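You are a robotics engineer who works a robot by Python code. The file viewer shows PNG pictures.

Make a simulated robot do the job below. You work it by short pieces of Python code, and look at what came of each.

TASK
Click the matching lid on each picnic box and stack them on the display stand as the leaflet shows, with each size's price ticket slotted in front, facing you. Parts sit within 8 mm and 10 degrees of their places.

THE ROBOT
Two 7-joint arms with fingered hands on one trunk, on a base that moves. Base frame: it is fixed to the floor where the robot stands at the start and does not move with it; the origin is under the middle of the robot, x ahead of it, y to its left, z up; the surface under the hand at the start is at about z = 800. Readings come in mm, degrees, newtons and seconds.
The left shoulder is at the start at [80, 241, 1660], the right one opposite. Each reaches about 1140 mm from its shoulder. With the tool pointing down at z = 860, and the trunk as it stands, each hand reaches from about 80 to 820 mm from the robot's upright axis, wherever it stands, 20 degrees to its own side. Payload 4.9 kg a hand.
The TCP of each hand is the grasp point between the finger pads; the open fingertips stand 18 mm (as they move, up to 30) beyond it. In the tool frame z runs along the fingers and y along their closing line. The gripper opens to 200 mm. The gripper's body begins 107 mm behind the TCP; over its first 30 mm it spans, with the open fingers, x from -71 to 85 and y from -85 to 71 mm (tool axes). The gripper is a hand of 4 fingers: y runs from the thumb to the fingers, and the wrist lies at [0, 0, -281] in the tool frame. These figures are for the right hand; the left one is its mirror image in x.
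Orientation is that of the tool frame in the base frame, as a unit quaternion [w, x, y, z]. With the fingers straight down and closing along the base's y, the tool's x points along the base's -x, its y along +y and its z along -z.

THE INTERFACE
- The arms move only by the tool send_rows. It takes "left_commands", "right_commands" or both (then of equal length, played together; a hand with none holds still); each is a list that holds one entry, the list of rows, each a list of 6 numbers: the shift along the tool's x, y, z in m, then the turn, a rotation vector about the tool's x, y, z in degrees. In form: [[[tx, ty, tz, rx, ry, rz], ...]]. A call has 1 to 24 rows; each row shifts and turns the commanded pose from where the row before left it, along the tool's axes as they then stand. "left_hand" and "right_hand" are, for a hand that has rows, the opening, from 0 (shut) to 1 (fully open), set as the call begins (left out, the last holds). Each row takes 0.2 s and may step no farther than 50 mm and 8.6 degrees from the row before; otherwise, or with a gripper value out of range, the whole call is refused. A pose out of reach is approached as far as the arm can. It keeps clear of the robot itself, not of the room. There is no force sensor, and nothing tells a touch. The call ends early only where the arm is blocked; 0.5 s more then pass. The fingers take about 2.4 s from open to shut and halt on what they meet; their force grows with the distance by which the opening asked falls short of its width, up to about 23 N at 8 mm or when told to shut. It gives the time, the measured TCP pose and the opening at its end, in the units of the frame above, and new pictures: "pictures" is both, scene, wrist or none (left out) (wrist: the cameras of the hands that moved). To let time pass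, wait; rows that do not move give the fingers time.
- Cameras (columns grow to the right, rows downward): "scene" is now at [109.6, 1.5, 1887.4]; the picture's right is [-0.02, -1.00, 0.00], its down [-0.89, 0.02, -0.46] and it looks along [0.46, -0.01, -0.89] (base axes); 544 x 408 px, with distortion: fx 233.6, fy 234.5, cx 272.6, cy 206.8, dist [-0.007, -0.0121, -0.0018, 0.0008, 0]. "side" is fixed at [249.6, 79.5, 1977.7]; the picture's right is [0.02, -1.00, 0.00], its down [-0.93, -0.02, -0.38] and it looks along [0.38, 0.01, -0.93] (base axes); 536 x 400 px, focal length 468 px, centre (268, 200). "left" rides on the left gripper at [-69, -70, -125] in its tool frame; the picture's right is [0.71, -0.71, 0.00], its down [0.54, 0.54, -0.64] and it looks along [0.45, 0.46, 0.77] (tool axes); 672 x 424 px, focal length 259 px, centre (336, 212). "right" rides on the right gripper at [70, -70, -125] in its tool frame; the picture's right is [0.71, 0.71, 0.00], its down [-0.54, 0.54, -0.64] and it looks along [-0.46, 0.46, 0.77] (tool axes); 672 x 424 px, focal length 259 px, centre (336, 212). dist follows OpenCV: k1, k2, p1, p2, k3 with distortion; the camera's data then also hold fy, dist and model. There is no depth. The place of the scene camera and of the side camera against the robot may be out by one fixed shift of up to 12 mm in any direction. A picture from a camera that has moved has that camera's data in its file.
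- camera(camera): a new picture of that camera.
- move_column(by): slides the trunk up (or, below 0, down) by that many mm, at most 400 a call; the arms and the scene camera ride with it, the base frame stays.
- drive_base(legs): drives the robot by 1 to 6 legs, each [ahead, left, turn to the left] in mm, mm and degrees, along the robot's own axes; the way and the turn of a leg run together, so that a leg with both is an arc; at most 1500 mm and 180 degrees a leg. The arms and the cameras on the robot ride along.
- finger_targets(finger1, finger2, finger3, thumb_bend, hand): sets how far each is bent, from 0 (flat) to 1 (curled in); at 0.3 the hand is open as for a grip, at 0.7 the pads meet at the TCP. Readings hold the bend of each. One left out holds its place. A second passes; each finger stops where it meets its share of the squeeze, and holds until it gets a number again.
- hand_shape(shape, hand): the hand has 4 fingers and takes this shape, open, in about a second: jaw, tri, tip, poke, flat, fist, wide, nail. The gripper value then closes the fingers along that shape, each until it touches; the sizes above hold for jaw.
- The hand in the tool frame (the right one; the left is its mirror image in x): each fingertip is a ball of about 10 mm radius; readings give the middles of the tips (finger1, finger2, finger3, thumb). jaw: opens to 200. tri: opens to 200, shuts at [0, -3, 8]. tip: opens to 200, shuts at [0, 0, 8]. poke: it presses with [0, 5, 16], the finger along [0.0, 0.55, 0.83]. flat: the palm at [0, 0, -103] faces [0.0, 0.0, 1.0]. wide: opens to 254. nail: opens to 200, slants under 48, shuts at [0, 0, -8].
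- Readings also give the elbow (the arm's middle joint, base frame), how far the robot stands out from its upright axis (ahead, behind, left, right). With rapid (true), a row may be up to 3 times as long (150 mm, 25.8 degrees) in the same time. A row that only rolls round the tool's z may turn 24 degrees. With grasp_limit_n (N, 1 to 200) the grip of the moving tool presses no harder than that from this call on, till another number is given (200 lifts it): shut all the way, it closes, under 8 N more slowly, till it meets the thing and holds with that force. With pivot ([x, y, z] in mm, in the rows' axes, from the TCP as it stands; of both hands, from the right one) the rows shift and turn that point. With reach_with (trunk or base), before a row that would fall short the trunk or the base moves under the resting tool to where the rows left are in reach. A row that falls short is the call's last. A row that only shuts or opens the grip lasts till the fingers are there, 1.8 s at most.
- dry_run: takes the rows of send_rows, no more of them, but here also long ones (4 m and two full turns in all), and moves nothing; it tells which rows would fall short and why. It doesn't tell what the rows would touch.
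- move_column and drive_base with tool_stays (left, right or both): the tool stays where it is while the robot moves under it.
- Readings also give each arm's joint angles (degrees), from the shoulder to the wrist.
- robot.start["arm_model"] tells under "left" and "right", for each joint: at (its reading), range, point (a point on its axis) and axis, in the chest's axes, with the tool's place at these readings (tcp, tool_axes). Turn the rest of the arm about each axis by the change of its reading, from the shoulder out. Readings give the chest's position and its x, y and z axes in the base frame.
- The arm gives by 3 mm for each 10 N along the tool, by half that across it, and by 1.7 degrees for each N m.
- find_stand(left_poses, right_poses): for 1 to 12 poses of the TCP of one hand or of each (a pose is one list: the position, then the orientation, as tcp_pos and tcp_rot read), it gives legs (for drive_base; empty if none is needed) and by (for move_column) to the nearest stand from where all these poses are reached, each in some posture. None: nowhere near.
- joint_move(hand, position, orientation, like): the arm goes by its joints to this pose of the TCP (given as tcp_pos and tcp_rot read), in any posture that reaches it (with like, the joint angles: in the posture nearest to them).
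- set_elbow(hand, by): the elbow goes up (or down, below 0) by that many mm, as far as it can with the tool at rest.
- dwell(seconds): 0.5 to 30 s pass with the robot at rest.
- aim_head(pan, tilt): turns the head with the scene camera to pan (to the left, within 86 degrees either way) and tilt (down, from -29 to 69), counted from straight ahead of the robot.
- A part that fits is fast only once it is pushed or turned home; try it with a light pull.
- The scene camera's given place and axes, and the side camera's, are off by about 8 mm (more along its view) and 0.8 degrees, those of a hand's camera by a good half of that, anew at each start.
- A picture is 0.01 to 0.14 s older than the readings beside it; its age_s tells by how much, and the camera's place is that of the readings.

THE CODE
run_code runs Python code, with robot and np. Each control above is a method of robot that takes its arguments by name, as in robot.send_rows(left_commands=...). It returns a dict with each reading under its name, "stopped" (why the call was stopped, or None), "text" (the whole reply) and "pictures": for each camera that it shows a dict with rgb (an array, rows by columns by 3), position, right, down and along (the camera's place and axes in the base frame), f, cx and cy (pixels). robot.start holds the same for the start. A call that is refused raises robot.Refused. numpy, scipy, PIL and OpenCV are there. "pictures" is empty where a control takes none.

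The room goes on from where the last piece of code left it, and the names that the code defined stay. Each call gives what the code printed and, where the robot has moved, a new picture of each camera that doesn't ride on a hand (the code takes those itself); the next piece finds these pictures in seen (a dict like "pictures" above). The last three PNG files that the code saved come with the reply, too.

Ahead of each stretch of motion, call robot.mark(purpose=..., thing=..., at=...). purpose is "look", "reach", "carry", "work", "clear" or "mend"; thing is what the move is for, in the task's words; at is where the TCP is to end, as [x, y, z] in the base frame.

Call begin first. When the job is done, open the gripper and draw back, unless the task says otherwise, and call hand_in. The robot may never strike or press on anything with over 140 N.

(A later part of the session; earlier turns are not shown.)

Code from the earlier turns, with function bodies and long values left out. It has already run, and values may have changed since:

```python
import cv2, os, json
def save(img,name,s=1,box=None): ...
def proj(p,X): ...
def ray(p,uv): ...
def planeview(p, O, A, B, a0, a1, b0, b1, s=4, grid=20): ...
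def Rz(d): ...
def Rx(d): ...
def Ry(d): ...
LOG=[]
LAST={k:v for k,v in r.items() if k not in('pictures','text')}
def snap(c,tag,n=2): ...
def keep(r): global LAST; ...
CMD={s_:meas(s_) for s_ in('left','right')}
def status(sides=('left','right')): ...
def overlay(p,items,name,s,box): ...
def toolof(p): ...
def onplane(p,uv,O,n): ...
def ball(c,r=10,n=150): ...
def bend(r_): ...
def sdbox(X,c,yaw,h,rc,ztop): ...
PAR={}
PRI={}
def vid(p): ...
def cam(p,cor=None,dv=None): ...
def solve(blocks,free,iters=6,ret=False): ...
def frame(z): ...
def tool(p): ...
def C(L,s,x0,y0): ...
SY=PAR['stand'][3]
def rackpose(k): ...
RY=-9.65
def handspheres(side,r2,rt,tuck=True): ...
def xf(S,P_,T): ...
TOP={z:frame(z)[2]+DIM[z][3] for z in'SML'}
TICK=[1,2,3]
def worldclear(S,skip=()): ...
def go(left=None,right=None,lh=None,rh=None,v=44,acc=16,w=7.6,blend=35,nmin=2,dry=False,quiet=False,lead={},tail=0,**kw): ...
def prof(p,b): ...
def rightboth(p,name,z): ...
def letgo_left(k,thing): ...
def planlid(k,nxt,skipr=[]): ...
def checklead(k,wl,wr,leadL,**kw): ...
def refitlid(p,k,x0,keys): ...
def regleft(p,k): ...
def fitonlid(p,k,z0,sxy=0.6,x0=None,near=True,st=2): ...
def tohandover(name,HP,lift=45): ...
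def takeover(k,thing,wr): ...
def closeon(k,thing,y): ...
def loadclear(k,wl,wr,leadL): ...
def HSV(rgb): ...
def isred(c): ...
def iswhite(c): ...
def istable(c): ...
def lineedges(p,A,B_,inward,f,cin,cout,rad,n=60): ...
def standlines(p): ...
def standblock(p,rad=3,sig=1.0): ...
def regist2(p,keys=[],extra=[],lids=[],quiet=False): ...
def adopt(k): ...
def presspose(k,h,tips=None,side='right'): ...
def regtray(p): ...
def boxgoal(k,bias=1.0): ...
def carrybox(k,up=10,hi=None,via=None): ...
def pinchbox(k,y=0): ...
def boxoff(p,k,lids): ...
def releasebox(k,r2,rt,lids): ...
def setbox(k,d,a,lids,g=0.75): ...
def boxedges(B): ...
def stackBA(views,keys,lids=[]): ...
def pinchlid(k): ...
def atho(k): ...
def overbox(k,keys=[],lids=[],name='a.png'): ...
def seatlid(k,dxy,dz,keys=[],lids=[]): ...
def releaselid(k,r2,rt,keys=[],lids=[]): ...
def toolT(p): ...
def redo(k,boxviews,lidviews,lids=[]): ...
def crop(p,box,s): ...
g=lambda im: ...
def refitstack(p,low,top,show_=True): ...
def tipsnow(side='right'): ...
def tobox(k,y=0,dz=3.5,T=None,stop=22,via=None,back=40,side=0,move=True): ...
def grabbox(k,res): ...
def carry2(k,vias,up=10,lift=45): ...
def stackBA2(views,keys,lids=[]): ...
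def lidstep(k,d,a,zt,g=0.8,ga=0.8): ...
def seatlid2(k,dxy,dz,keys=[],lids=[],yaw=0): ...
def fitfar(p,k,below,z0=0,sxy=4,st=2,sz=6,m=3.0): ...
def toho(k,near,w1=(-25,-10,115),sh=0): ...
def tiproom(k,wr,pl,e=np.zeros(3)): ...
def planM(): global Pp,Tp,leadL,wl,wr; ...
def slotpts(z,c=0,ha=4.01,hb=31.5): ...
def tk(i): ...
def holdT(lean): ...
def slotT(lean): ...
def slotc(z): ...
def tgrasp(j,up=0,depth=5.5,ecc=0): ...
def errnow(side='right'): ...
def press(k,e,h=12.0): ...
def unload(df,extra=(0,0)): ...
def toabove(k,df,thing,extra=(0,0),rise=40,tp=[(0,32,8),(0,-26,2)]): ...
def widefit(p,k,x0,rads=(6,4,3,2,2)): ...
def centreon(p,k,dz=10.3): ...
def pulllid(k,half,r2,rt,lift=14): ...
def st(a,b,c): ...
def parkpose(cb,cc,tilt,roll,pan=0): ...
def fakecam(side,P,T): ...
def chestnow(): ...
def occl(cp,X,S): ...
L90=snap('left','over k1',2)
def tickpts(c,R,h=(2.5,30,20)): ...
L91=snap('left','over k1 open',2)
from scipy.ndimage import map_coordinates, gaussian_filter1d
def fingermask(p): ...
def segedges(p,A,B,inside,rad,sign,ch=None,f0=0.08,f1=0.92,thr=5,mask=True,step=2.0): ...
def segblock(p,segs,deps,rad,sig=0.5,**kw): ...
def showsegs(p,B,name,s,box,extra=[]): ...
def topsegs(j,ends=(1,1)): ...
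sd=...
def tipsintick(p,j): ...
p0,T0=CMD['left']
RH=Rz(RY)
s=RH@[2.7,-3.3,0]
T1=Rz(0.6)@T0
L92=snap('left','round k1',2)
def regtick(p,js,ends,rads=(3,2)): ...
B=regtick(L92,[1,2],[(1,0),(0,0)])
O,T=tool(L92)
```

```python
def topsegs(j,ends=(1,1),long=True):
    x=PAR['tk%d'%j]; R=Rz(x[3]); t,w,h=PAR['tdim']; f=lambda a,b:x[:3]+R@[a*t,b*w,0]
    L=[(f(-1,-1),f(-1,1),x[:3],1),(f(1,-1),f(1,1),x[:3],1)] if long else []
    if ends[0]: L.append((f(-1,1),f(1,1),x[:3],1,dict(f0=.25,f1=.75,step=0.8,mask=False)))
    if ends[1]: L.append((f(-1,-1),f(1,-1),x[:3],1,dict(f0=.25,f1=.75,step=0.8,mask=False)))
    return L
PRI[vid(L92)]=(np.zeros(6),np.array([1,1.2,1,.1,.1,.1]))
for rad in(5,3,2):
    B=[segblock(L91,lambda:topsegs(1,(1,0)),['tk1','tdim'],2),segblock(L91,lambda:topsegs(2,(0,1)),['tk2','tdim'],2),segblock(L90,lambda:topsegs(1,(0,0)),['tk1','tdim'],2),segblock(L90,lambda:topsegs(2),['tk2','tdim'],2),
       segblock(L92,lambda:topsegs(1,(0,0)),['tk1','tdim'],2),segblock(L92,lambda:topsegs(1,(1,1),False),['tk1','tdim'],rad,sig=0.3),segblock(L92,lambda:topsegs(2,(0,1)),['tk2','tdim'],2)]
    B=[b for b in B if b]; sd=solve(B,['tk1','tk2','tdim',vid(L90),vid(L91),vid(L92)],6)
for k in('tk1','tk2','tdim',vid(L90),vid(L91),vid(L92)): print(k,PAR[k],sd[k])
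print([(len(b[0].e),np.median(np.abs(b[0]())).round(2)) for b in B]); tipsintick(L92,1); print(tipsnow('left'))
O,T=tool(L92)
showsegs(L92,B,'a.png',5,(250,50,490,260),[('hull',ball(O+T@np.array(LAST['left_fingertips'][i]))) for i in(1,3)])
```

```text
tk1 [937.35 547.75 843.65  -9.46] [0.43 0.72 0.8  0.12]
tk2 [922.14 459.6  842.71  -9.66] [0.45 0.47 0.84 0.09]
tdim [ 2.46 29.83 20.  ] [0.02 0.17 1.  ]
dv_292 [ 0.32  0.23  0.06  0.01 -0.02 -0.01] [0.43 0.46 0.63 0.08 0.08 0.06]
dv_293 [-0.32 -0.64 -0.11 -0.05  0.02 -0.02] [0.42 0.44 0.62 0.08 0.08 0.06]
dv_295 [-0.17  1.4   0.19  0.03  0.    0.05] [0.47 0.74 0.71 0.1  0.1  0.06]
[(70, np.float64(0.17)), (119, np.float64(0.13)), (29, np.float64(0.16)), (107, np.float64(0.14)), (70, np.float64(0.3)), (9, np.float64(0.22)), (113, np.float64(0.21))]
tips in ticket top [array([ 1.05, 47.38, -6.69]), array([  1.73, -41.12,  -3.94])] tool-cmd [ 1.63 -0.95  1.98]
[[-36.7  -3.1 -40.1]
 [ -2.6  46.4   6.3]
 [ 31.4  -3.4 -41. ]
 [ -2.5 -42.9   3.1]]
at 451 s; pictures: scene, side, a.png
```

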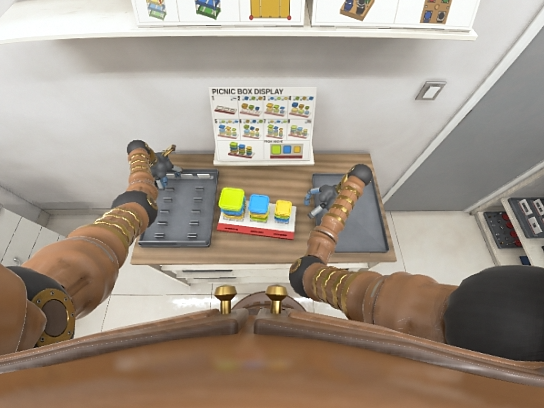

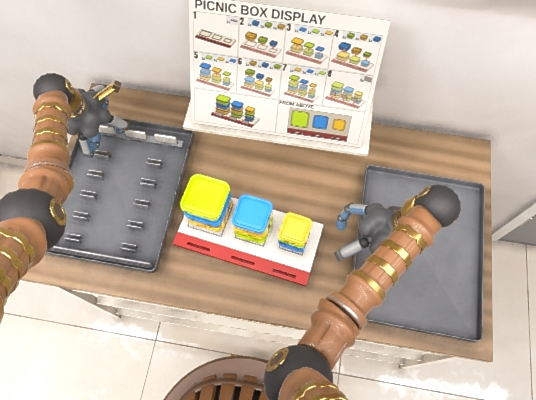

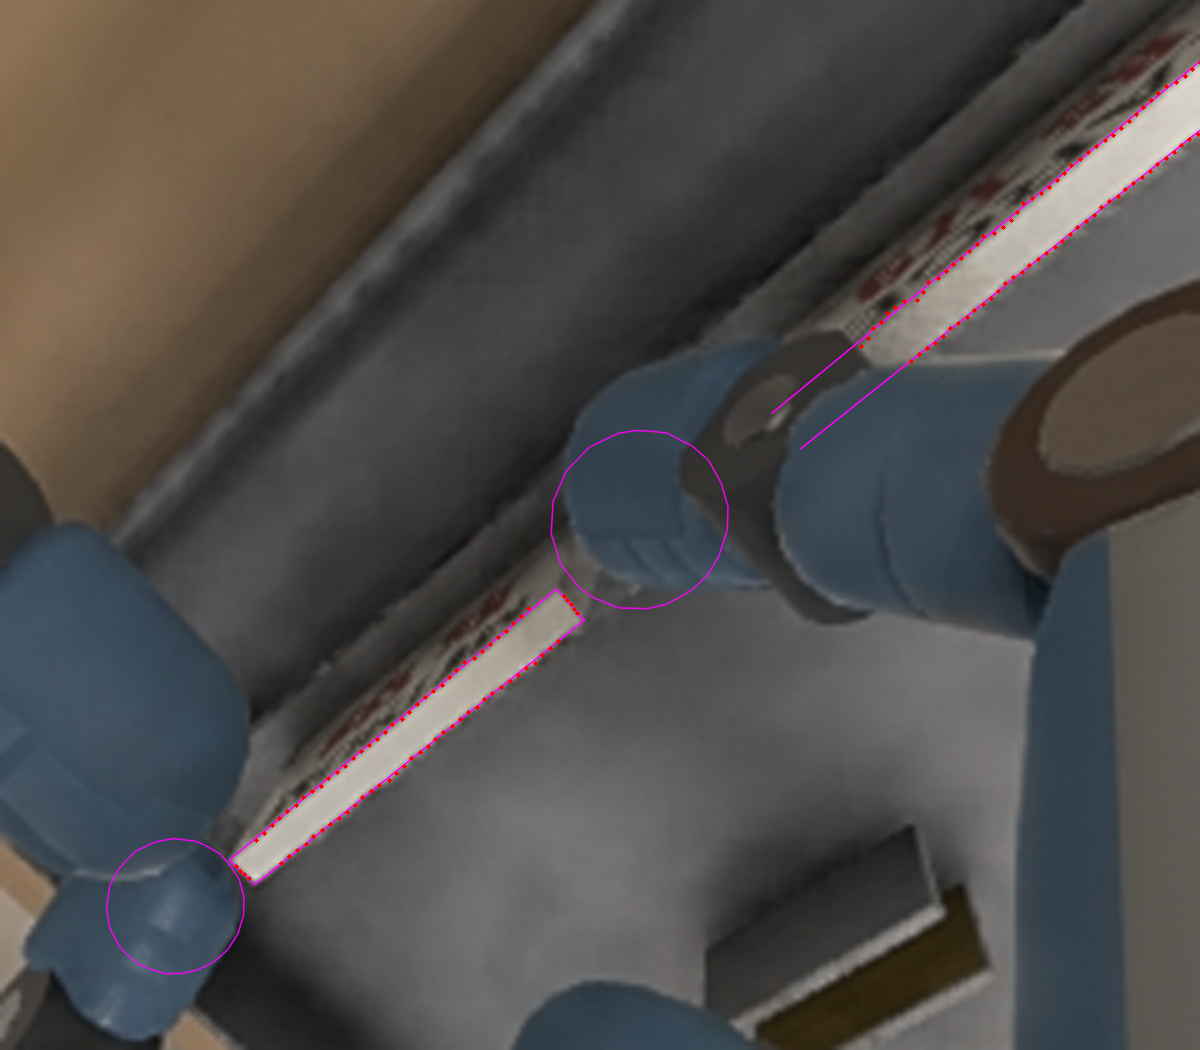

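```python
tool=toolof
tipsintick(L92,1)
keep(robot.finger_targets(finger2=bend(36),thumb_bend=bend(36.5),hand='left')); status(['left'])
L93=snap('left','pinched k1',2); B=regtick(L93,[2],[(0,1)]); tipsintick(L93,1)
O,T=tool(L93)
showsegs(L93,B+[segblock(L93,lambda:topsegs(1),['tk1','tdim'],2)],'a.png',5,(250,50,490,260),[('hull',ball(O+T@np.array(LAST['left_fingertips'][i]))) for i in(1,3)])
```

```text
tips in ticket top [array([ 1.58, 45.98, -6.95]), array([  2.18, -42.52,  -4.16])] tool-cmd [ 1.88 -2.41  1.75]
left t 452.5 pos [936.9 545.1 846. ] err [ 2.37 -2.77  2.7 ] rot err [ 0.18 -0.16 -0.54] w 50.4 fingers bend [0.75, 0.58, 0.75, 0.59] 
   tips [[-34.7, -0.3, -37.7], [-1.4, 40.1, 9.4], [34.2, -0.2, -39.1], [0.6, -34.6, 4.8]] q [18.8, 37.8, 11.4, 35.0, 0.7, -57.7, 60.9] chest z 1611.3
dv [-0.42  0.07  0.19  0.    0.02 -0.01] [(115, 0.27)]
tips in ticket top [array([ 3.62, 36.19, -7.21]), array([  0.15, -38.5 ,  -3.4 ])] tool-cmd [ 1.71 -3.88  1.76]
at 453 s; pictures: scene, side, a.png
```

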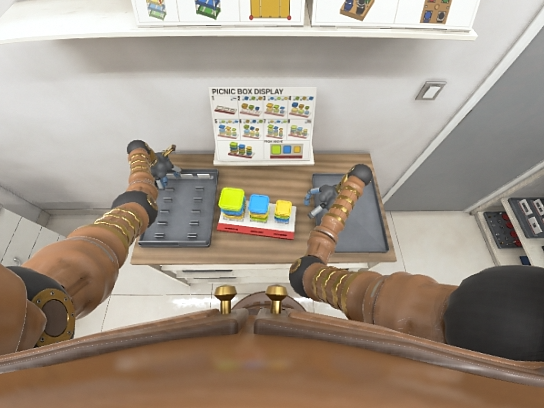

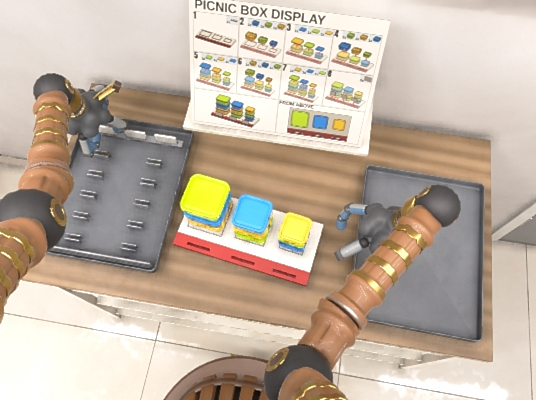

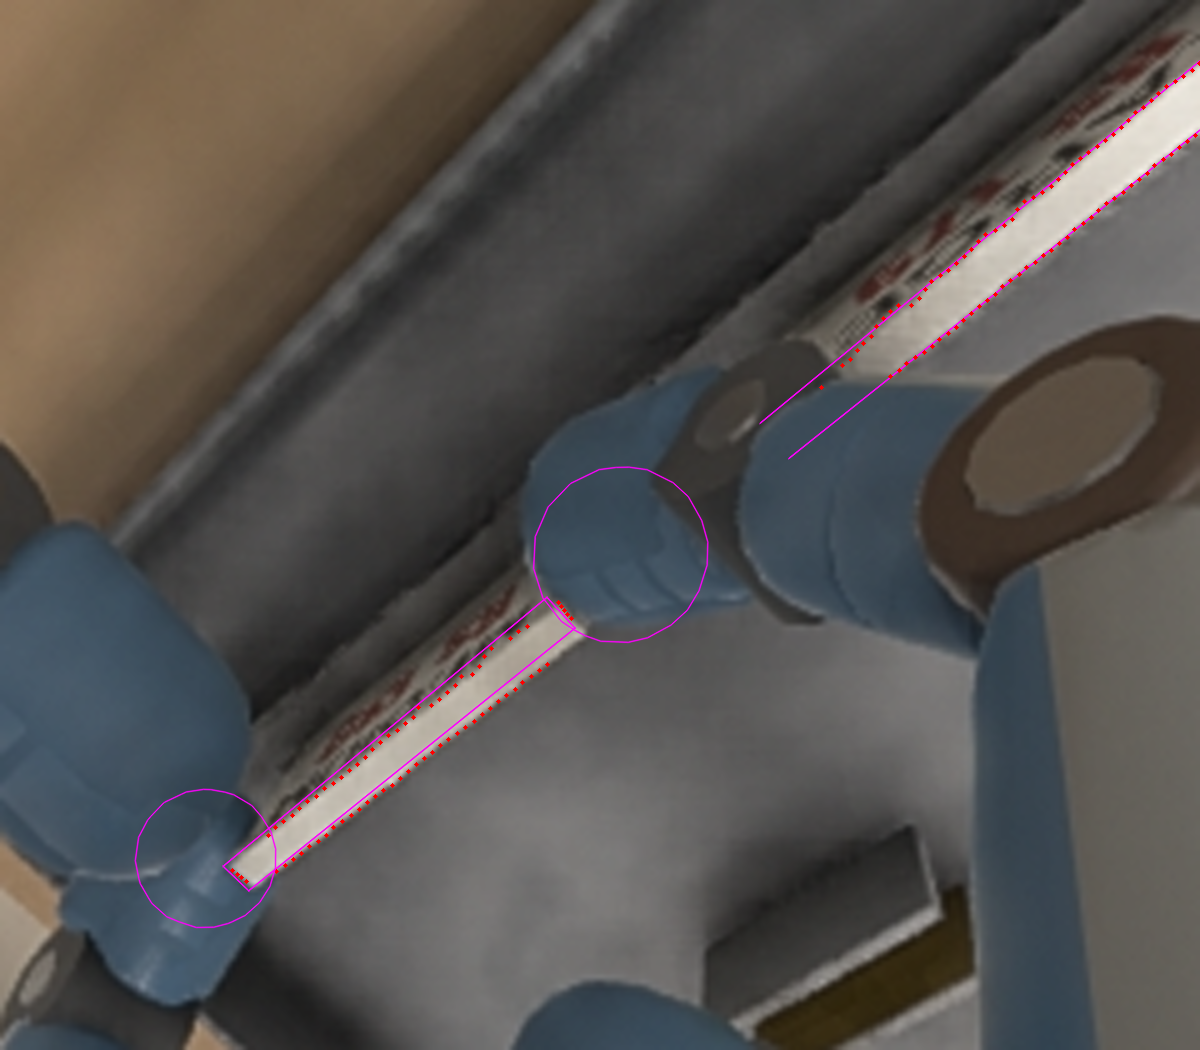

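```python
p0,T0=CMD['left']
robot.mark(purpose='carry',thing='first price ticket',at=(p0+[0,0,26]).round().tolist())
go(left=[(p0+[0,0,26],T0)],v=9,acc=5,tail=1)
L94=snap('left','k1 lifted',2)
save(L94['rgb'],'a.png',5,(250,50,490,260)); save(L94['rgb'],'b.png',2)
```

```text
left t 453.8 pos [937.4 544.5 869.9] err [ 2.87 -3.37  0.6 ] rot err [ 0.18 -0.16 -0.54] w 50.7 fingers bend [0.75, 0.58, 0.75, 0.59] 
   tips [[-34.7, -0.3, -37.7], [-1.0, 39.4, 7.7], [34.2, -0.2, -39.1], [0.1, -36.1, 4.0]] q [17.9, 35.1, 11.5, 43.6, 0.9, -63.6, 61.5] chest z 1611.3
at 454 s; pictures: scene, side, a.png, b.png
```

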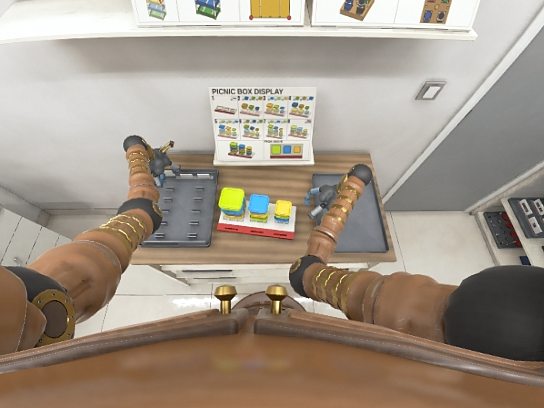

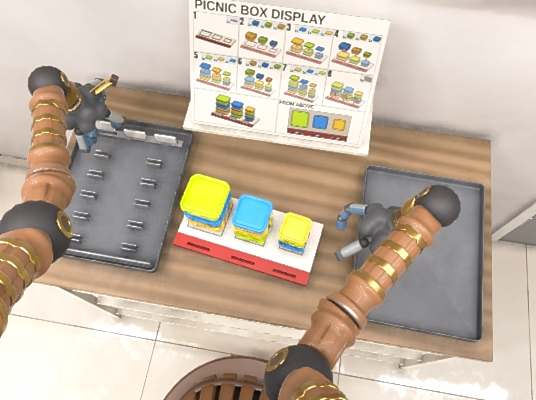

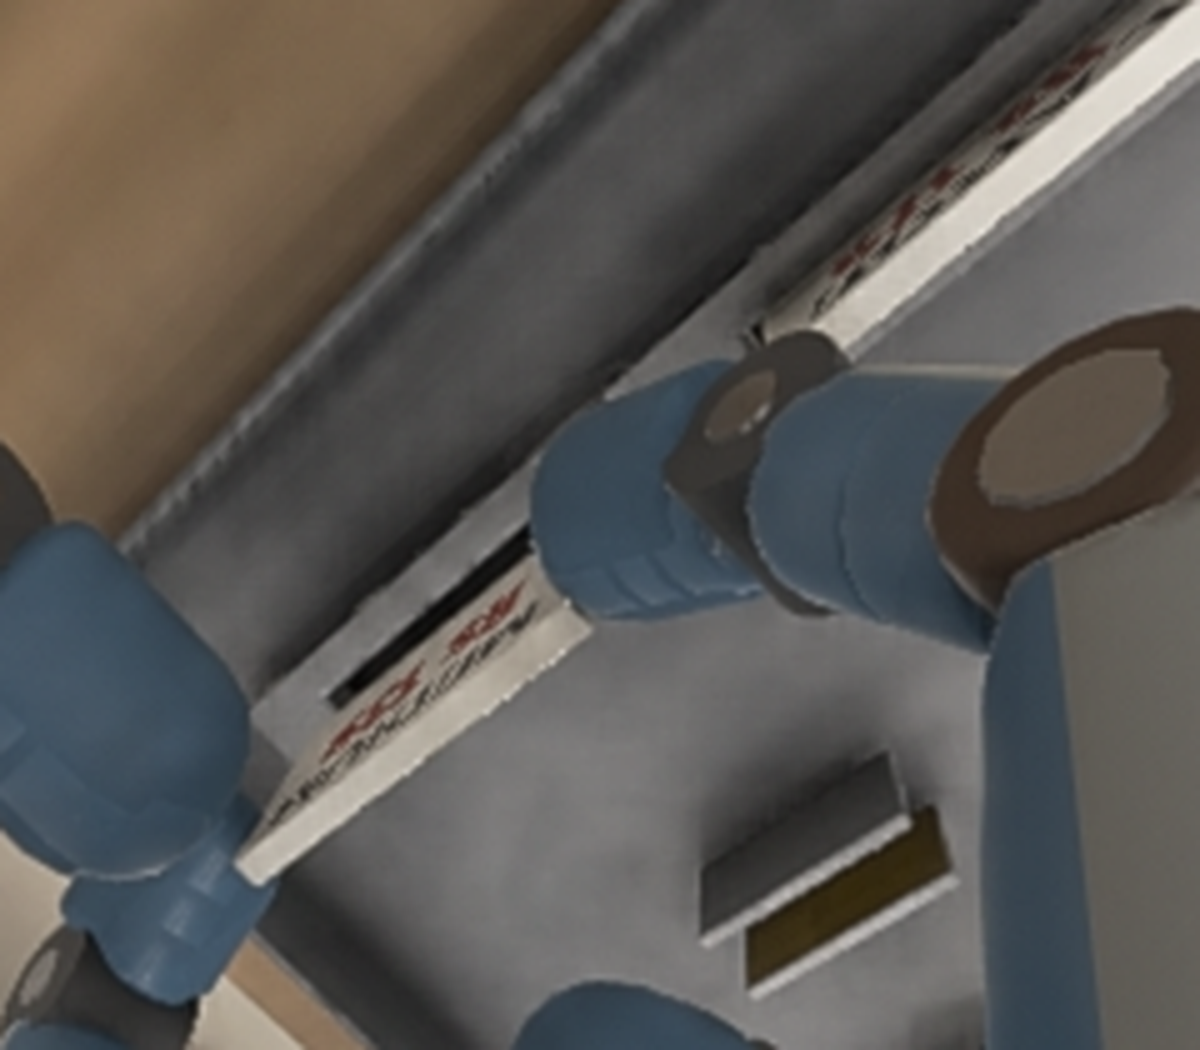

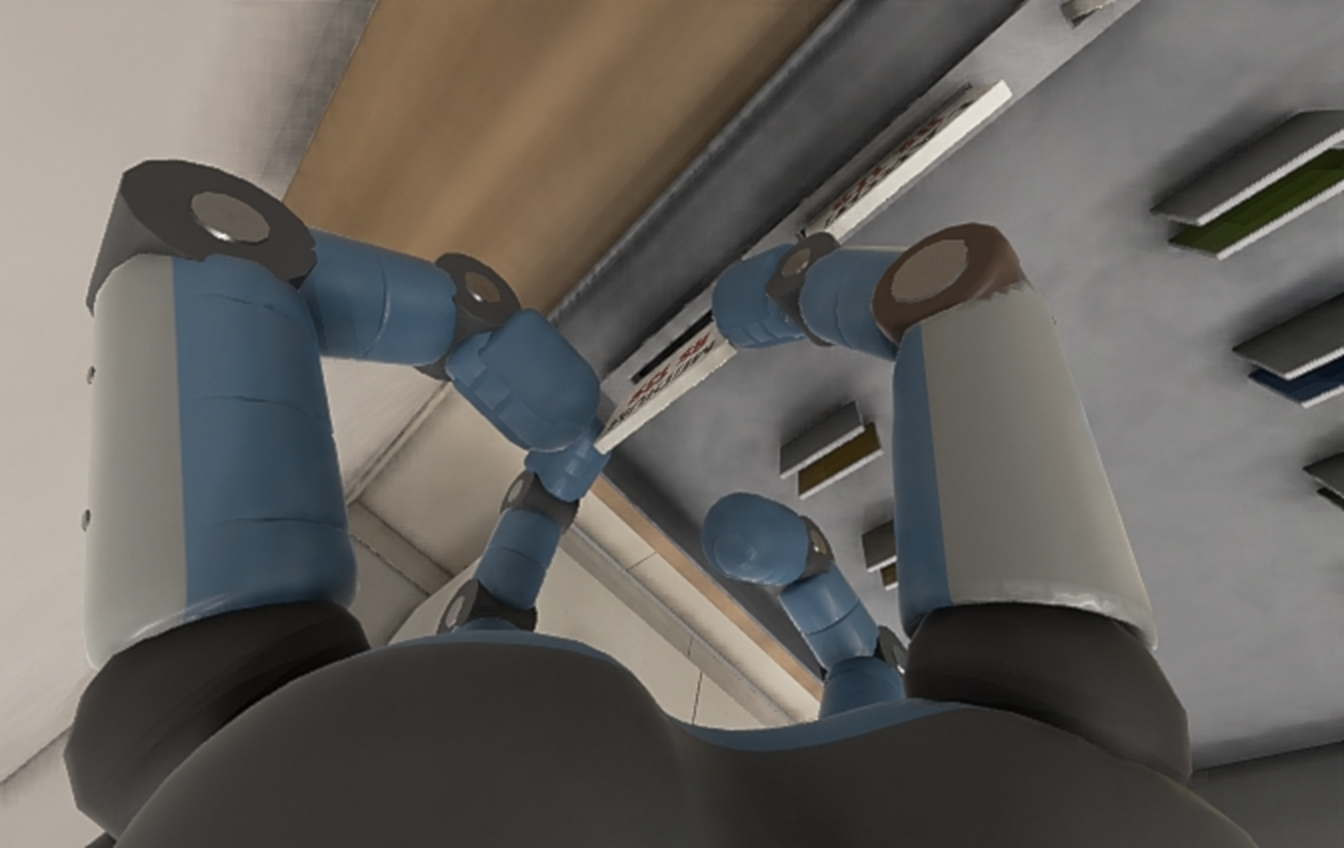

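```python
B0=np.diag([-1.,1,-1])
def hR(x): return Rz(x[4])@Rx(x[5])@Ry(-x[3])@B0      # x: pinch-axis point (3), pitch, yaw, roll
DEP=5.0
def heldframe(p=None,PT=None):
    O,T=PT if PT is not None else tool(p); x=PAR['h']; R=T@hR(x)
    return O+T@x[:3]+R@[0,0,DEP],R      # top centre, axes
def heldpt(p,a,b,c,PT=None):
    o,R=heldframe(p,PT); t,w,h=PAR['tdim']; return o+R@[a*t,b*w,-c*2*h]
def heldbox(p=None,PT=None): return np.array([heldpt(p,a,b,c,PT) for a in(-1,1) for b in(-1,1) for c in(0,1)])
def faceview(p,s=12):
    o,R=heldframe(p); return planeview(cam(p),o+R[:,0]*PAR['tdim'][0],R[:,1],-R[:,2],-36,36,-5,46,s,0)
print(hR([0,0,0,-16,0,0])@[0,0,-1])
O,T=tool(L93); PAR['h']=np.r_[T.T@(PAR['tk1'][:3]-[0,0,DEP]+Rz(RY)@[-1,-1,0]-O),-16,0,0]; print(PAR['h'])
PRI['h']=(PAR['h'].copy(),np.array([2,2,1.5,6,3,3]))
def hsegs(p):
    f=lambda a,b,c:heldpt(p,a,b,c)
    return [(f(-1,-1,0),f(-1,1,0),f(0,0,0),1),(f(-1,1,0),f(1,1,0),f(0,0,0),1,dict(f0=.25,f1=.75,step=.8,mask=False)),(f(-1,-1,0),f(1,-1,0),f(0,0,0),1,dict(f0=.1,f1=.5,step=.8,mask=False)),
            (f(1,-1,1),f(1,1,1),f(1,0,.5),1,dict(f0=.05,f1=.8)),(f(1,1,0),f(1,1,1),f(1,0,.5),1,dict(mask=False))]
for rad in(3,2,1.5):
    b=segblock(L94,lambda:hsegs(L94),['h','tdim'],rad); sd=solve([b],['h'],6)
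print(PAR['h'],sd['h'],np.bincount(b[0].idx),np.median(np.abs(b[0]())))
showsegs(L94,[b],'a.png',10,(280,140,390,240)); save(faceview(L94),'b.png')
```

```text
[0.28 0.   0.96]
[  2.29   2.9    6.01 -16.     0.     0.  ]
[  2.     2.12   5.41 -14.95   0.57   0.94] [0.57 0.58 1.05 0.21 0.4  0.8 ] [35  4  4 20  9] 0.1870928573302824
at 454 s; pictures: a.png, b.png
```

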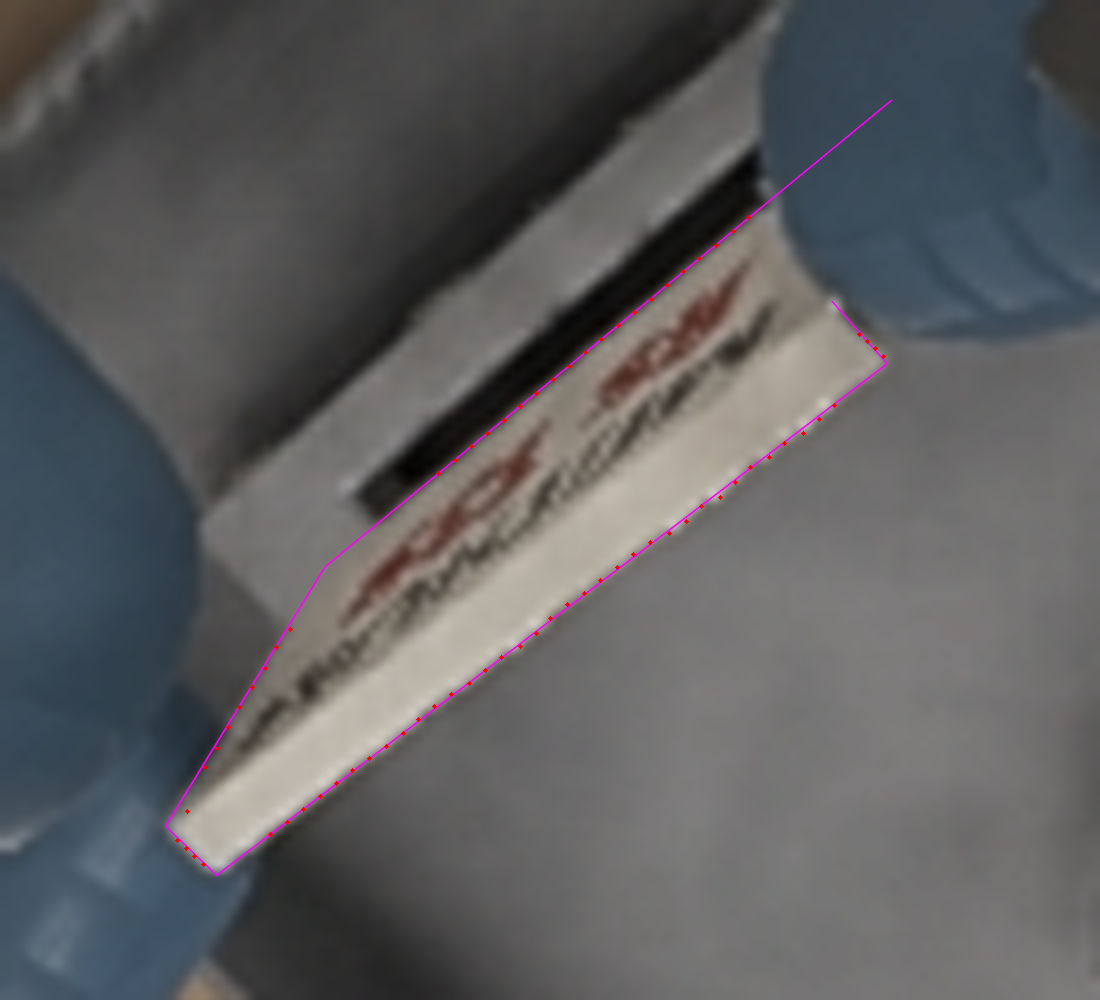

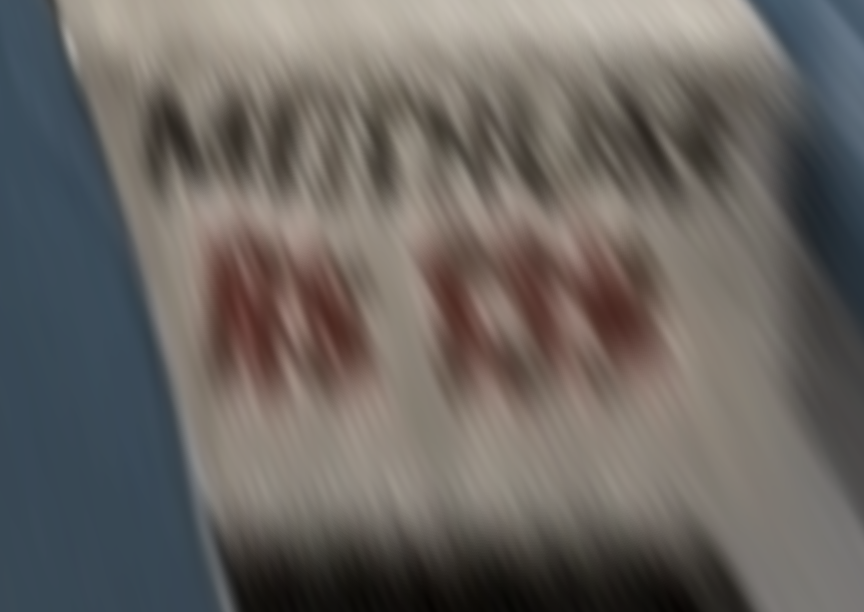

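```python
for k in ['yL','bL','gL','gM','yM','bM','bS','gS','yS']:
    c,R=rackpose(k); print(k,c.round(1),(RH.T@(c-tk(1))).round(1),R[:,2].round(2))
print([k for k in PAR if k.startswith('pt_')])
TICK[:]=[2,3] if isinstance(TICK,list) else TICK
print(TICK)
def slotpose(z,lean,up=0):
    # ticket upright, its foot 'up' over the slot's mouth; pinch axis 35 over the foot
    T=slotT(lean); return slotc(z)+[0,0,35+up]-T@np.array([1.0,2.0,6.0]),T
for z in'LMS':
    for ln in(28,32,36,40,44,48,52):
        o=[]
        for up in(4,-8):
            P_,T_=slotpose(z,ln,up); S=xf(handspheres('left',46,42),P_,T_)
            o.append((round(float((sdbox(S[:,:3],frame(z),SY,PAR['ldim_'+z][0]+1,PAR['ldim_'+z][1],TOP[z])-S[:,3]).min())),round(float((S[:,2]-S[:,3]).min()-801)),worldclear(S,skip=(z,))))
        print(z,ln,o)
```

```text
yL [677.2 575.7 855.8] [-260.   -15.3   12.7] [ 0.99 -0.17  0.  ]
bL [591.2 438.9 855.8] [-321.8 -164.6   12.7] [ 0.99 -0.17  0.  ]
gL [654.  428.  855.7] [-258.2 -164.8   12.6] [ 0.99 -0.17 -0.05]
gM [713.3 418.1 847.9] [-198.  -164.6    4.8] [ 0.99 -0.17  0.01]
yM [799.4 555.4 847.9] [-136.2  -14.8    4.8] [ 0.99 -0.17  0.01]
bM [738.5 565.6 847.9] [-197.9  -15.     4.8] [ 0.99 -0.17  0.  ]
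bS [773.9 407.6 840.2] [-136.5 -164.8   -2.9] [ 0.99 -0.17  0.01]
gS [834.7 397.2 840.2] [ -74.8 -164.9   -2.9] [ 0.99 -0.17  0.01]
yS [859.7 544.7 840.2] [-74.9 -15.2  -2.9] [ 0.98 -0.17  0.02]
['pt_c1', 'pt_c2', 'pt_c3', 'pt_c4', 'pt_k1L', 'pt_k1R', 'pt_k2L', 'pt_k2R', 'pt_k3L', 'pt_k3R', 'pt_tBL', 'pt_tBR', 'pt_tFL', 'pt_tFR', 'pt_wL', 'pt_wR']
[2, 3]
L 28 [(-19, 42, (40.1, 'table')), (-20, 30, (28.1, 'table'))]
L 32 [(-14, 39, (36.7, 'table')), (-17, 27, (24.7, 'table'))]
L 36 [(-7, 34, (32.1, 'table')), (-10, 22, (20.1, 'table'))]
L 40 [(-1, 29, (27.2, 'table')), (-3, 17, (15.2, 'table'))]
L 44 [(6, 21, (19.4, 'table')), (5, 9, (7.4, 'table'))]
L 48 [(13, 14, (11.8, 'table')), (13, 2, (-0.2, 'table'))]
L 52 [(19, 6, (4.3, 'table')), (19, -6, (-7.7, 'table'))]
M 28 [(-8, 42, (40.1, 'table')), (-12, 30, (28.1, 'table'))]
M 32 [(-2, 39, (36.7, 'table')), (-6, 27, (24.7, 'table'))]
M 36 [(3, 34, (32.1, 'table')), (1, 22, (20.1, 'table'))]
M 40 [(9, 29, (27.2, 'table')), (7, 17, (15.2, 'table'))]
M 44 [(15, 21, (19.4, 'table')), (14, 9, (7.4, 'table'))]
M 48 [(21, 14, (11.8, 'table')), (21, 2, (-0.2, 'table'))]
M 52 [(26, 6, (4.3, 'table')), (26, -6, (-7.7, 'table'))]
S 28 [(2, 42, (40.1, 'table')), (-3, 30, (28.1, 'table'))]
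S 32 [(8, 39, (36.7, 'table')), (4, 27, (24.7, 'table'))]
S 36 [(14, 34, (32.1, 'table')), (11, 22, (20.1, 'table'))]
S 40 [(19, 29, (27.2, 'table')), (17, 17, (15.2, 'table'))]
S 44 [(24, 21, (19.4, 'table')), (23, 9, (7.4, 'table'))]
S 48 [(30, 14, (11.8, 'table')), (29, 2, (-0.2, 'table'))]
S 52 [(34, 6, (4.3, 'table')), (34, -6, (-7.7, 'table'))]
at 454 s; pictures: none, as the robot has not moved
```

```python
PAR['clip']=np.array([827.5,5.5,1.0,20.]); PRI['clip']=(PAR['clip'].copy(),np.array([2,1,.5,5]))
for k in('yS','yM','gS','bS'):
    c,R=rackpose(k); PAR['cl_'+k]=c[:2].copy(); PRI['cl_'+k]=(c[:2].copy(),np.array([1.0,2.0]))
def cliptop(k,s):
    z,g,t,l=PAR['clip']; c=np.r_[PAR['cl_'+k],z]
    return np.array([c+RH@[s*g+sa*t,sb*l,0] for sa,sb in((-1,-1),(-1,1),(1,1),(1,-1))])
it=[('line',cliptop(k,s)) for k in('yS','yM','gS','bS') for s in(-1,1)]
overlay(L94,it,'a.png',4,(370,40,672,300)); overlay(L90,it,'b.png',4,(370,40,672,300))
```

```text
at 454 s; pictures: a.png, b.png
```

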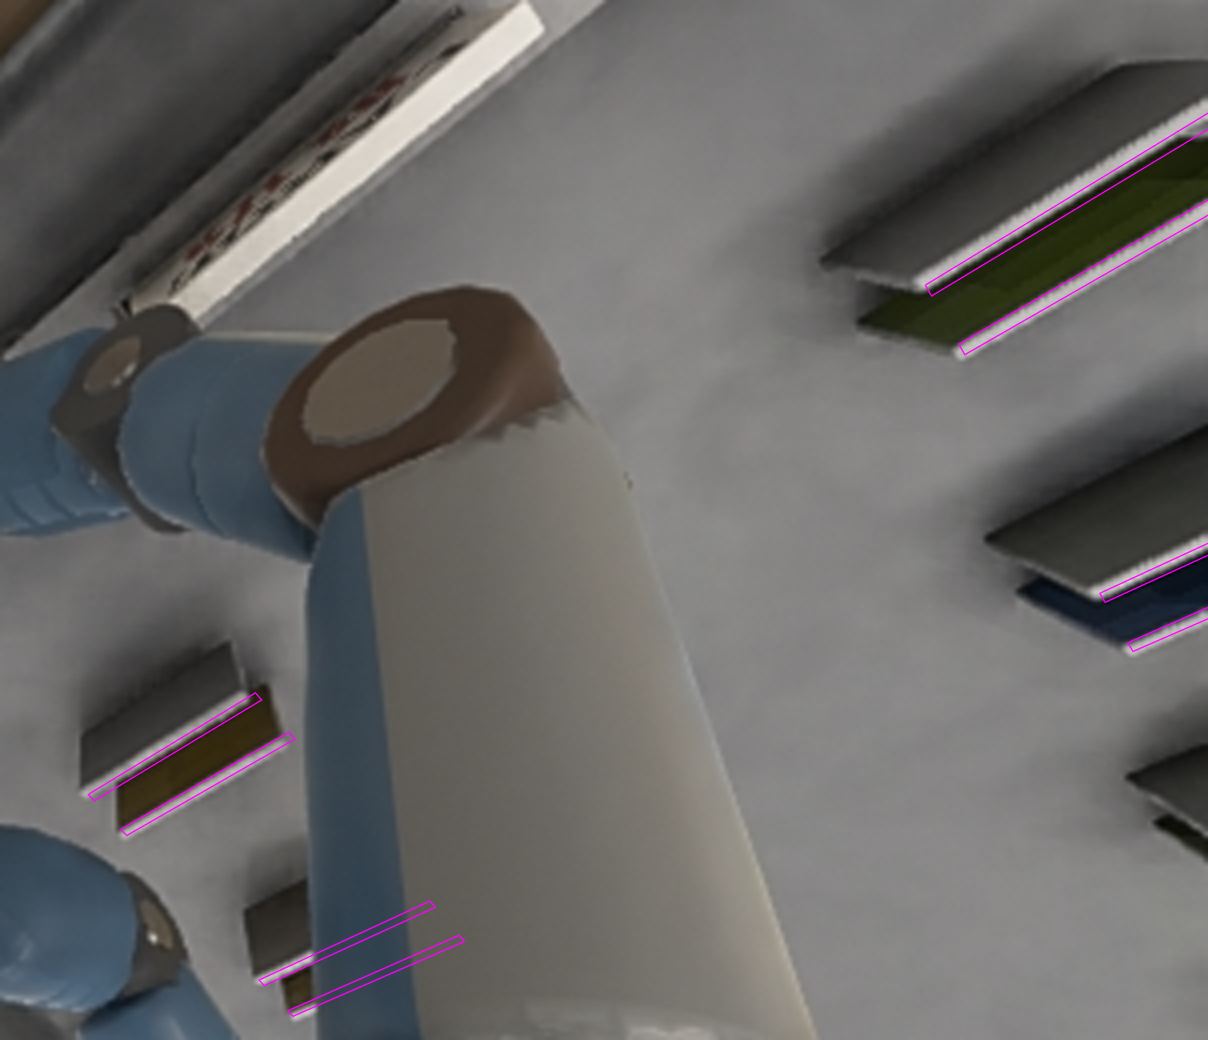

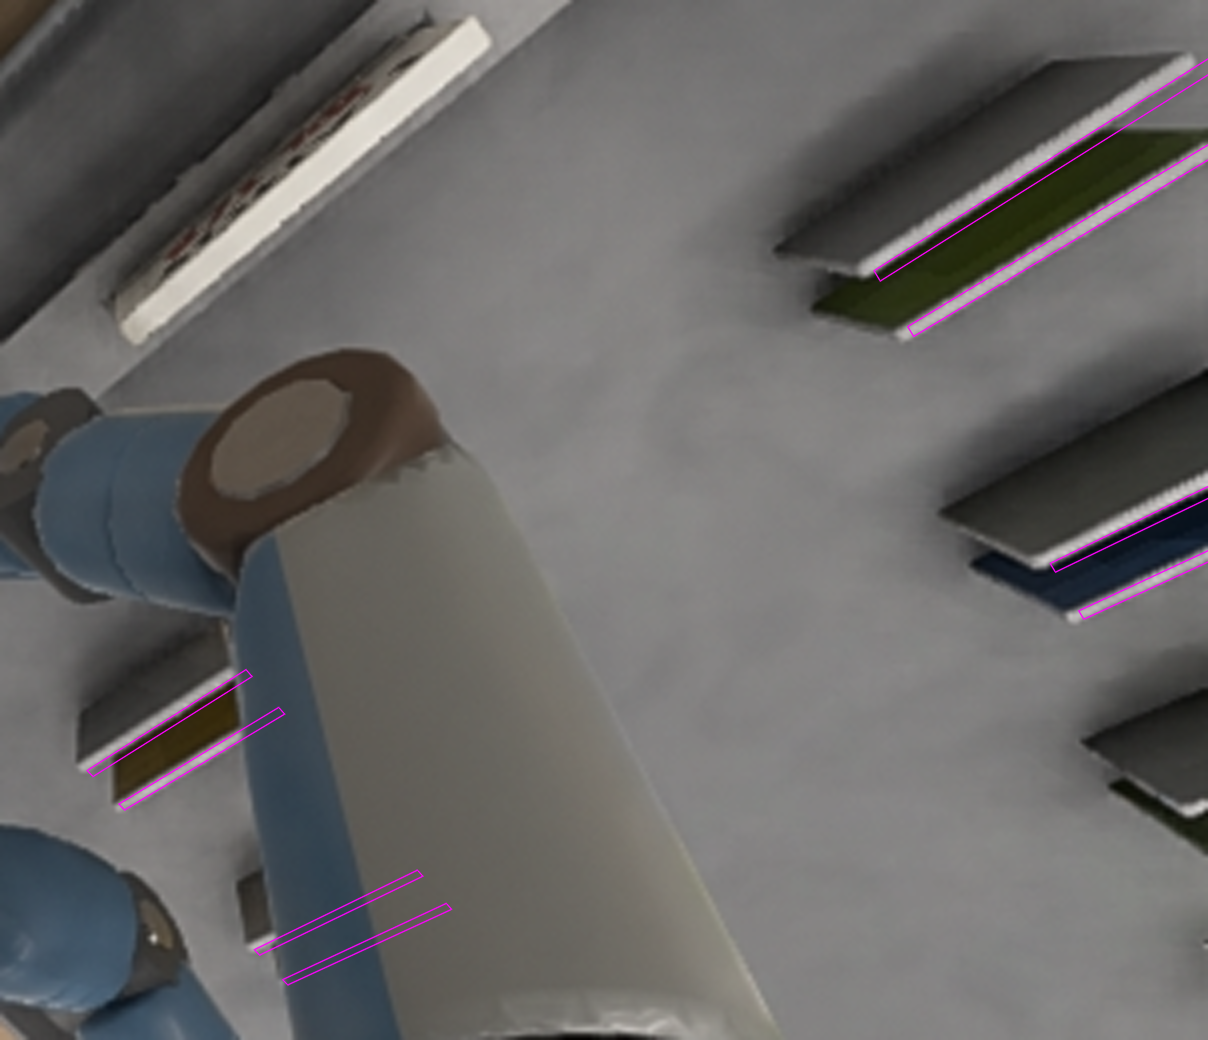

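```python
def swipeplan(p,clip,pitch,lean=16):
    """poses of the command: the pinch axis passes over the clip so that the ticket ends at this pitch in the hand"""
    O,T=tool(p); p0,T0=CMD['left']; ax=O+T@PAR['h'][:3]; off=p0-ax
    th=np.radians(pitch+lean); H=(2*PAR['tdim'][2]-DEP)*np.cos(th)+2.5*np.sin(th); ft=35*np.sin(th)-2.5*np.cos(th)
    c=np.r_[PAR['cl_'+clip],PAR['clip'][0]]+RH@[7.5,0,0]
    print('H',H,'axis now',RH.T@(ax-c))
    return [(c+RH@[a,0,H+dz]+off,T0) for a,dz in((28,3),(8,0),(-ft-3,0),(-ft-12,12))]
W=swipeplan(L94,'yS',42); print([w[0].round(1) for w in W])
go(left=W,dry=True)
robot.mark(purpose='work',thing='first price ticket (tip it in the pinch)',at=W[2][0].round().tolist())
go(left=W,v=13,acc=7,blend=4,tail=1)
L95=snap('left','k1 tipped',2); save(L95['rgb'],'a.png',5,(220,50,460,260))
```

```text
H 20.667294488553235 axis now [66.64 15.23 38.67]
[array([893.9, 539.3, 854.3]), array([874.2, 542.7, 851.3]), array([835.4, 549.3, 851.3]), array([826.5, 550.8, 863.3])]
5 rows: in reach
left t 456.7 pos [828.6 547.5 865.8] err [ 2.1  -3.29  2.5 ] rot err [ 0.18 -0.16 -0.54] w 45.2 fingers bend [0.75, 0.59, 0.75, 0.6] 
   tips [[-34.7, -0.3, -37.7], [0.6, 37.8, 8.0], [34.2, -0.2, -39.1], [0.8, -29.3, 1.0]] q [16.4, 17.5, 12.8, 70.5, 4.0, -73.2, 60.2] chest z 1611.5
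at 457 s; pictures: scene, side, a.png
```

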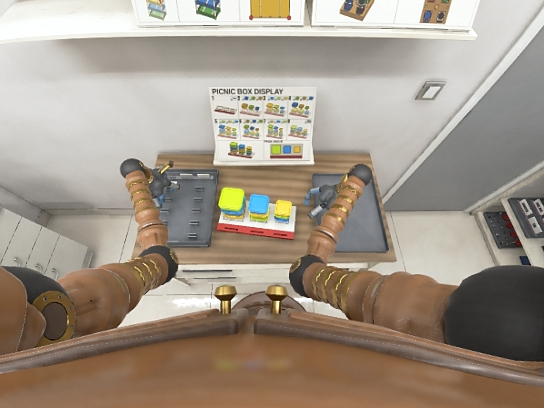

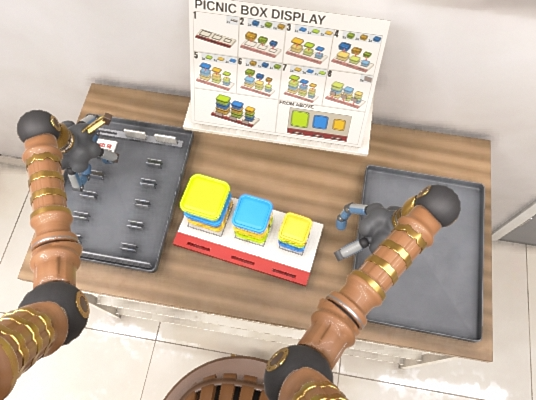

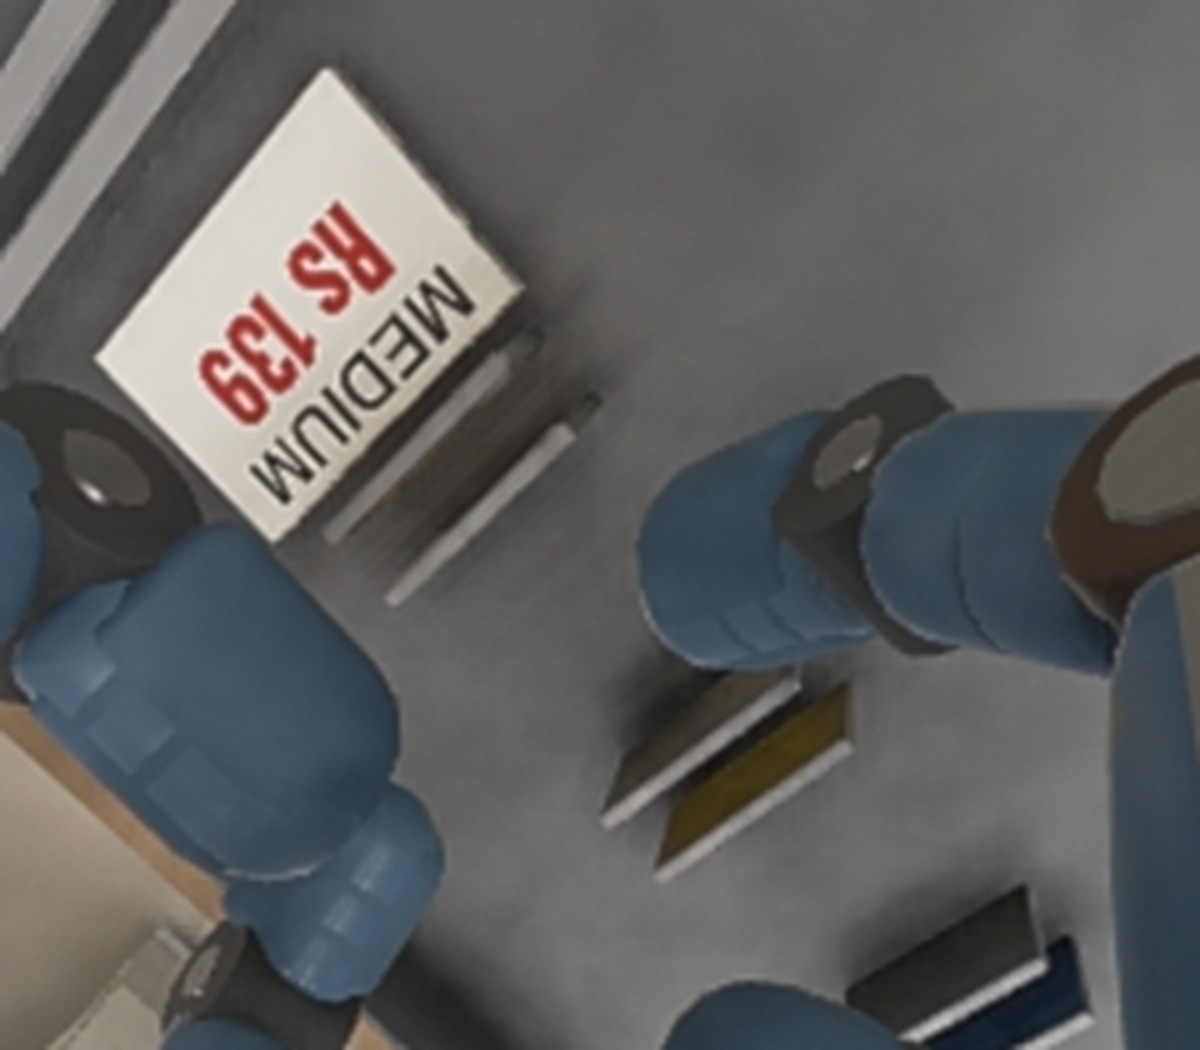

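```python
cor=np.array(C([(329,67),(525,289),(277,545),(95,357)],5,220,50))
X=onplane(L95,cor,np.array([0,0,812.5]),np.array([0,0,1.])); print((X-tk(1))@RH, np.linalg.norm(X-np.roll(X,1,0),axis=1))
def flatframe():
    x=PAR['flat']; R=Rz(x[3])@Ry(x[4])@Rx(x[5]); return x[:3],R       # face centre; x toward the foot, y width, z print normal
def flatsegs():
    o,R=flatframe(); t,w,h=PAR['tdim']; f=lambda a,b:o+R@[a*h,b*w,0]
    return [(f(1,-1),f(1,1),o,1),(f(-1,-1),f(1,-1),o,1),(f(-1,1),f(1,1),o,1),(f(-1,-1),f(-1,1),o,1)]
d=X[0]+X[3]-X[1]-X[2]; PAR['flat']=np.r_[X.mean(0),np.degrees(np.arctan2(d[1],d[0])),0,0]; PRI['flat']=(PAR['flat'].copy(),np.array([5,5,5,5,10,5]))
for rad in(3,2):
    b=segblock(L95,flatsegs,['flat','tdim'],rad); sd=solve([b],['flat'],6)
print(PAR['flat'],sd['flat'],np.bincount(b[0].idx),np.median(np.abs(b[0]())))
print('rel clip',RH.T@(PAR['flat'][:3]-np.r_[PAR['cl_yS'],827.5]),PAR['flat'][3]-RY, PAR['z1'])
showsegs(L95,[b],'a.png',5,(220,50,460,260),[('line',cliptop(k,s)) for k in('yS','yM') for s in(-1,1)]); save(L95['rgb'],'b.png',2)
for p in LOG:
    if p['cam']=='left' and 'r' in p and 'left_fingertips' in p['r'] and p['r']['left_fingertips'][1][1]<17: print(p['tag'],p['r']['left_fingertips'][1],p['r']['left_fingertips'][3],p['r']['left_bend'])
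```

```text
[[-22.26 -37.88 -30.61]
 [-61.57 -38.1  -30.61]
 [-60.96  21.64 -30.61]
 [-20.92  21.24 -30.61]] [59.14 39.31 59.74 40.04]
[894.76 547.07 810.44 -10.16   0.52   0.95] [0.17 0.26 0.76 0.21 1.02 0.58] [31 24 19 29] 0.06570859713092812
rel clip [ 34.12   8.15 -17.06] -0.5081781873314366 [805.49]
grip bS [0.0, 4.7, 4.1] [-0.5, -13.2, 6.6] [0.75, 0.72, 0.75, 0.68]
ho bS [1.3, 4.7, 4.0] [-0.6, -13.2, 7.1] [0.75, 0.72, 0.75, 0.69]
ho2 bS [1.3, 4.7, 4.0] [-0.6, -13.2, 7.1] [0.75, 0.72, 0.75, 0.69]
ho3 bS [1.3, 4.7, 4.0] [-0.6, -13.2, 7.1] [0.75, 0.72, 0.75, 0.69]
ho4 bS [-0.5, 5.0, 5.1] [0.9, -13.5, 4.1] [0.75, 0.72, 0.75, 0.68]
ho5 bS [-0.5, 5.0, 5.1] [-0.1, -13.0, 7.6] [0.75, 0.72, 0.75, 0.69]
lifted gM [-0.6, 6.1, 5.0] [-0.1, -11.0, 5.5] [0.75, 0.72, 0.75, 0.68]
ho gM [0.2, 7.3, 6.9] [-0.4, -10.0, 3.7] [0.75, 0.71, 0.75, 0.68]
ho2 gM [0.2, 7.3, 6.9] [-0.4, -10.0, 3.7] [0.75, 0.71, 0.75, 0.68]
ho3 gM [0.2, 7.3, 6.9] [-0.4, -10.0, 3.7] [0.75, 0.71, 0.75, 0.68]
grip yL [0.4, 4.7, 5.1] [-0.2, -13.8, 6.1] [0.75, 0.72, 0.75, 0.68]
ho yL [0.7, 5.9, 4.9] [0.8, -11.9, 6.0] [0.75, 0.72, 0.75, 0.69]
ho2 yL [0.7, 5.9, 4.9] [0.8, -11.9, 6.0] [0.75, 0.72, 0.75, 0.69]
ho3 yL [0.7, 5.9, 4.9] [0.8, -11.9, 6.0] [0.75, 0.72, 0.75, 0.69]
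grip gS [-0.2, 5.2, 4.3] [-0.2, -11.9, 4.7] [0.75, 0.72, 0.75, 0.68]
ho gS [0.1, 6.7, 4.7] [-0.5, -11.6, 5.2] [0.75, 0.72, 0.75, 0.68]
ho2 gS [0.1, 6.7, 4.7] [-0.5, -11.6, 5.2] [0.75, 0.72, 0.75, 0.68]
ho3 gS [1.4, 5.4, 5.2] [-0.5, -11.6, 5.2] [0.75, 0.72, 0.75, 0.68]
grip yM [0.5, 5.1, 4.7] [-0.6, -12.0, 6.6] [0.75, 0.72, 0.75, 0.68]
ho yM [-0.1, 7.4, 5.3] [-0.4, -11.2, 5.2] [0.75, 0.72, 0.75, 0.68]
ho2 yM [-0.1, 7.4, 5.3] [-0.4, -11.2, 5.2] [0.75, 0.72, 0.75, 0.68]
ho3 yM [-0.3, 5.8, 6.0] [-0.4, -11.2, 5.2] [0.75, 0.72, 0.75, 0.68]
grip bL [0.8, 4.4, 4.3] [0.1, -14.3, 5.9] [0.75, 0.72, 0.75, 0.68]
ho bL [1.4, 4.9, 3.4] [-0.6, -13.9, 4.9] [0.75, 0.72, 0.75, 0.68]
ho2 bL [1.4, 4.9, 3.4] [-0.6, -13.9, 4.9] [0.75, 0.72, 0.75, 0.68]
ho3 bL [0.6, 4.4, 3.4] [0.6, -11.8, 5.4] [0.75, 0.72, 0.75, 0.68]
grip yS [0.2, 4.1, 4.7] [0.9, -12.2, 5.6] [0.75, 0.72, 0.75, 0.68]
ho yS [-0.1, 5.9, 5.1] [0.3, -11.7, 5.2] [0.75, 0.72, 0.75, 0.68]
ho2 yS [-0.1, 5.9, 5.1] [0.3, -11.7, 5.2] [0.75, 0.72, 0.75, 0.68]
ho3 yS [-0.1, 5.9, 5.1] [0.3, -11.7, 5.2] [0.75, 0.72, 0.75, 0.68]
grip bM [-0.2, 4.6, 3.9] [-0.1, -13.2, 5.1] [0.75, 0.72, 0.75, 0.68]
ho bM [-1.0, 5.7, 4.9] [0.4, -11.5, 7.2] [0.75, 0.72, 0.75, 0.69]
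ho2 bM [-1.0, 5.7, 4.9] [0.4, -11.5, 7.2] [0.75, 0.72, 0.75, 0.69]
ho3 bM [-1.0, 5.7, 4.9] [0.4, -11.5, 7.2] [0.75, 0.72, 0.75, 0.69]
grip gL [0.5, 5.6, 5.3] [-0.2, -13.4, 6.4] [0.75, 0.72, 0.75, 0.68]
ho gL [1.0, 6.8, 4.4] [-0.6, -10.8, 5.1] [0.75, 0.72, 0.75, 0.68]
ho2 gL [1.0, 6.8, 4.4] [-0.6, -10.8, 5.1] [0.75, 0.72, 0.75, 0.68]
ho3 gL [1.0, 6.8, 4.4] [-0.6, -10.8, 5.1] [0.75, 0.72, 0.75, 0.68]
at 457 s; pictures: a.png, b.png
```

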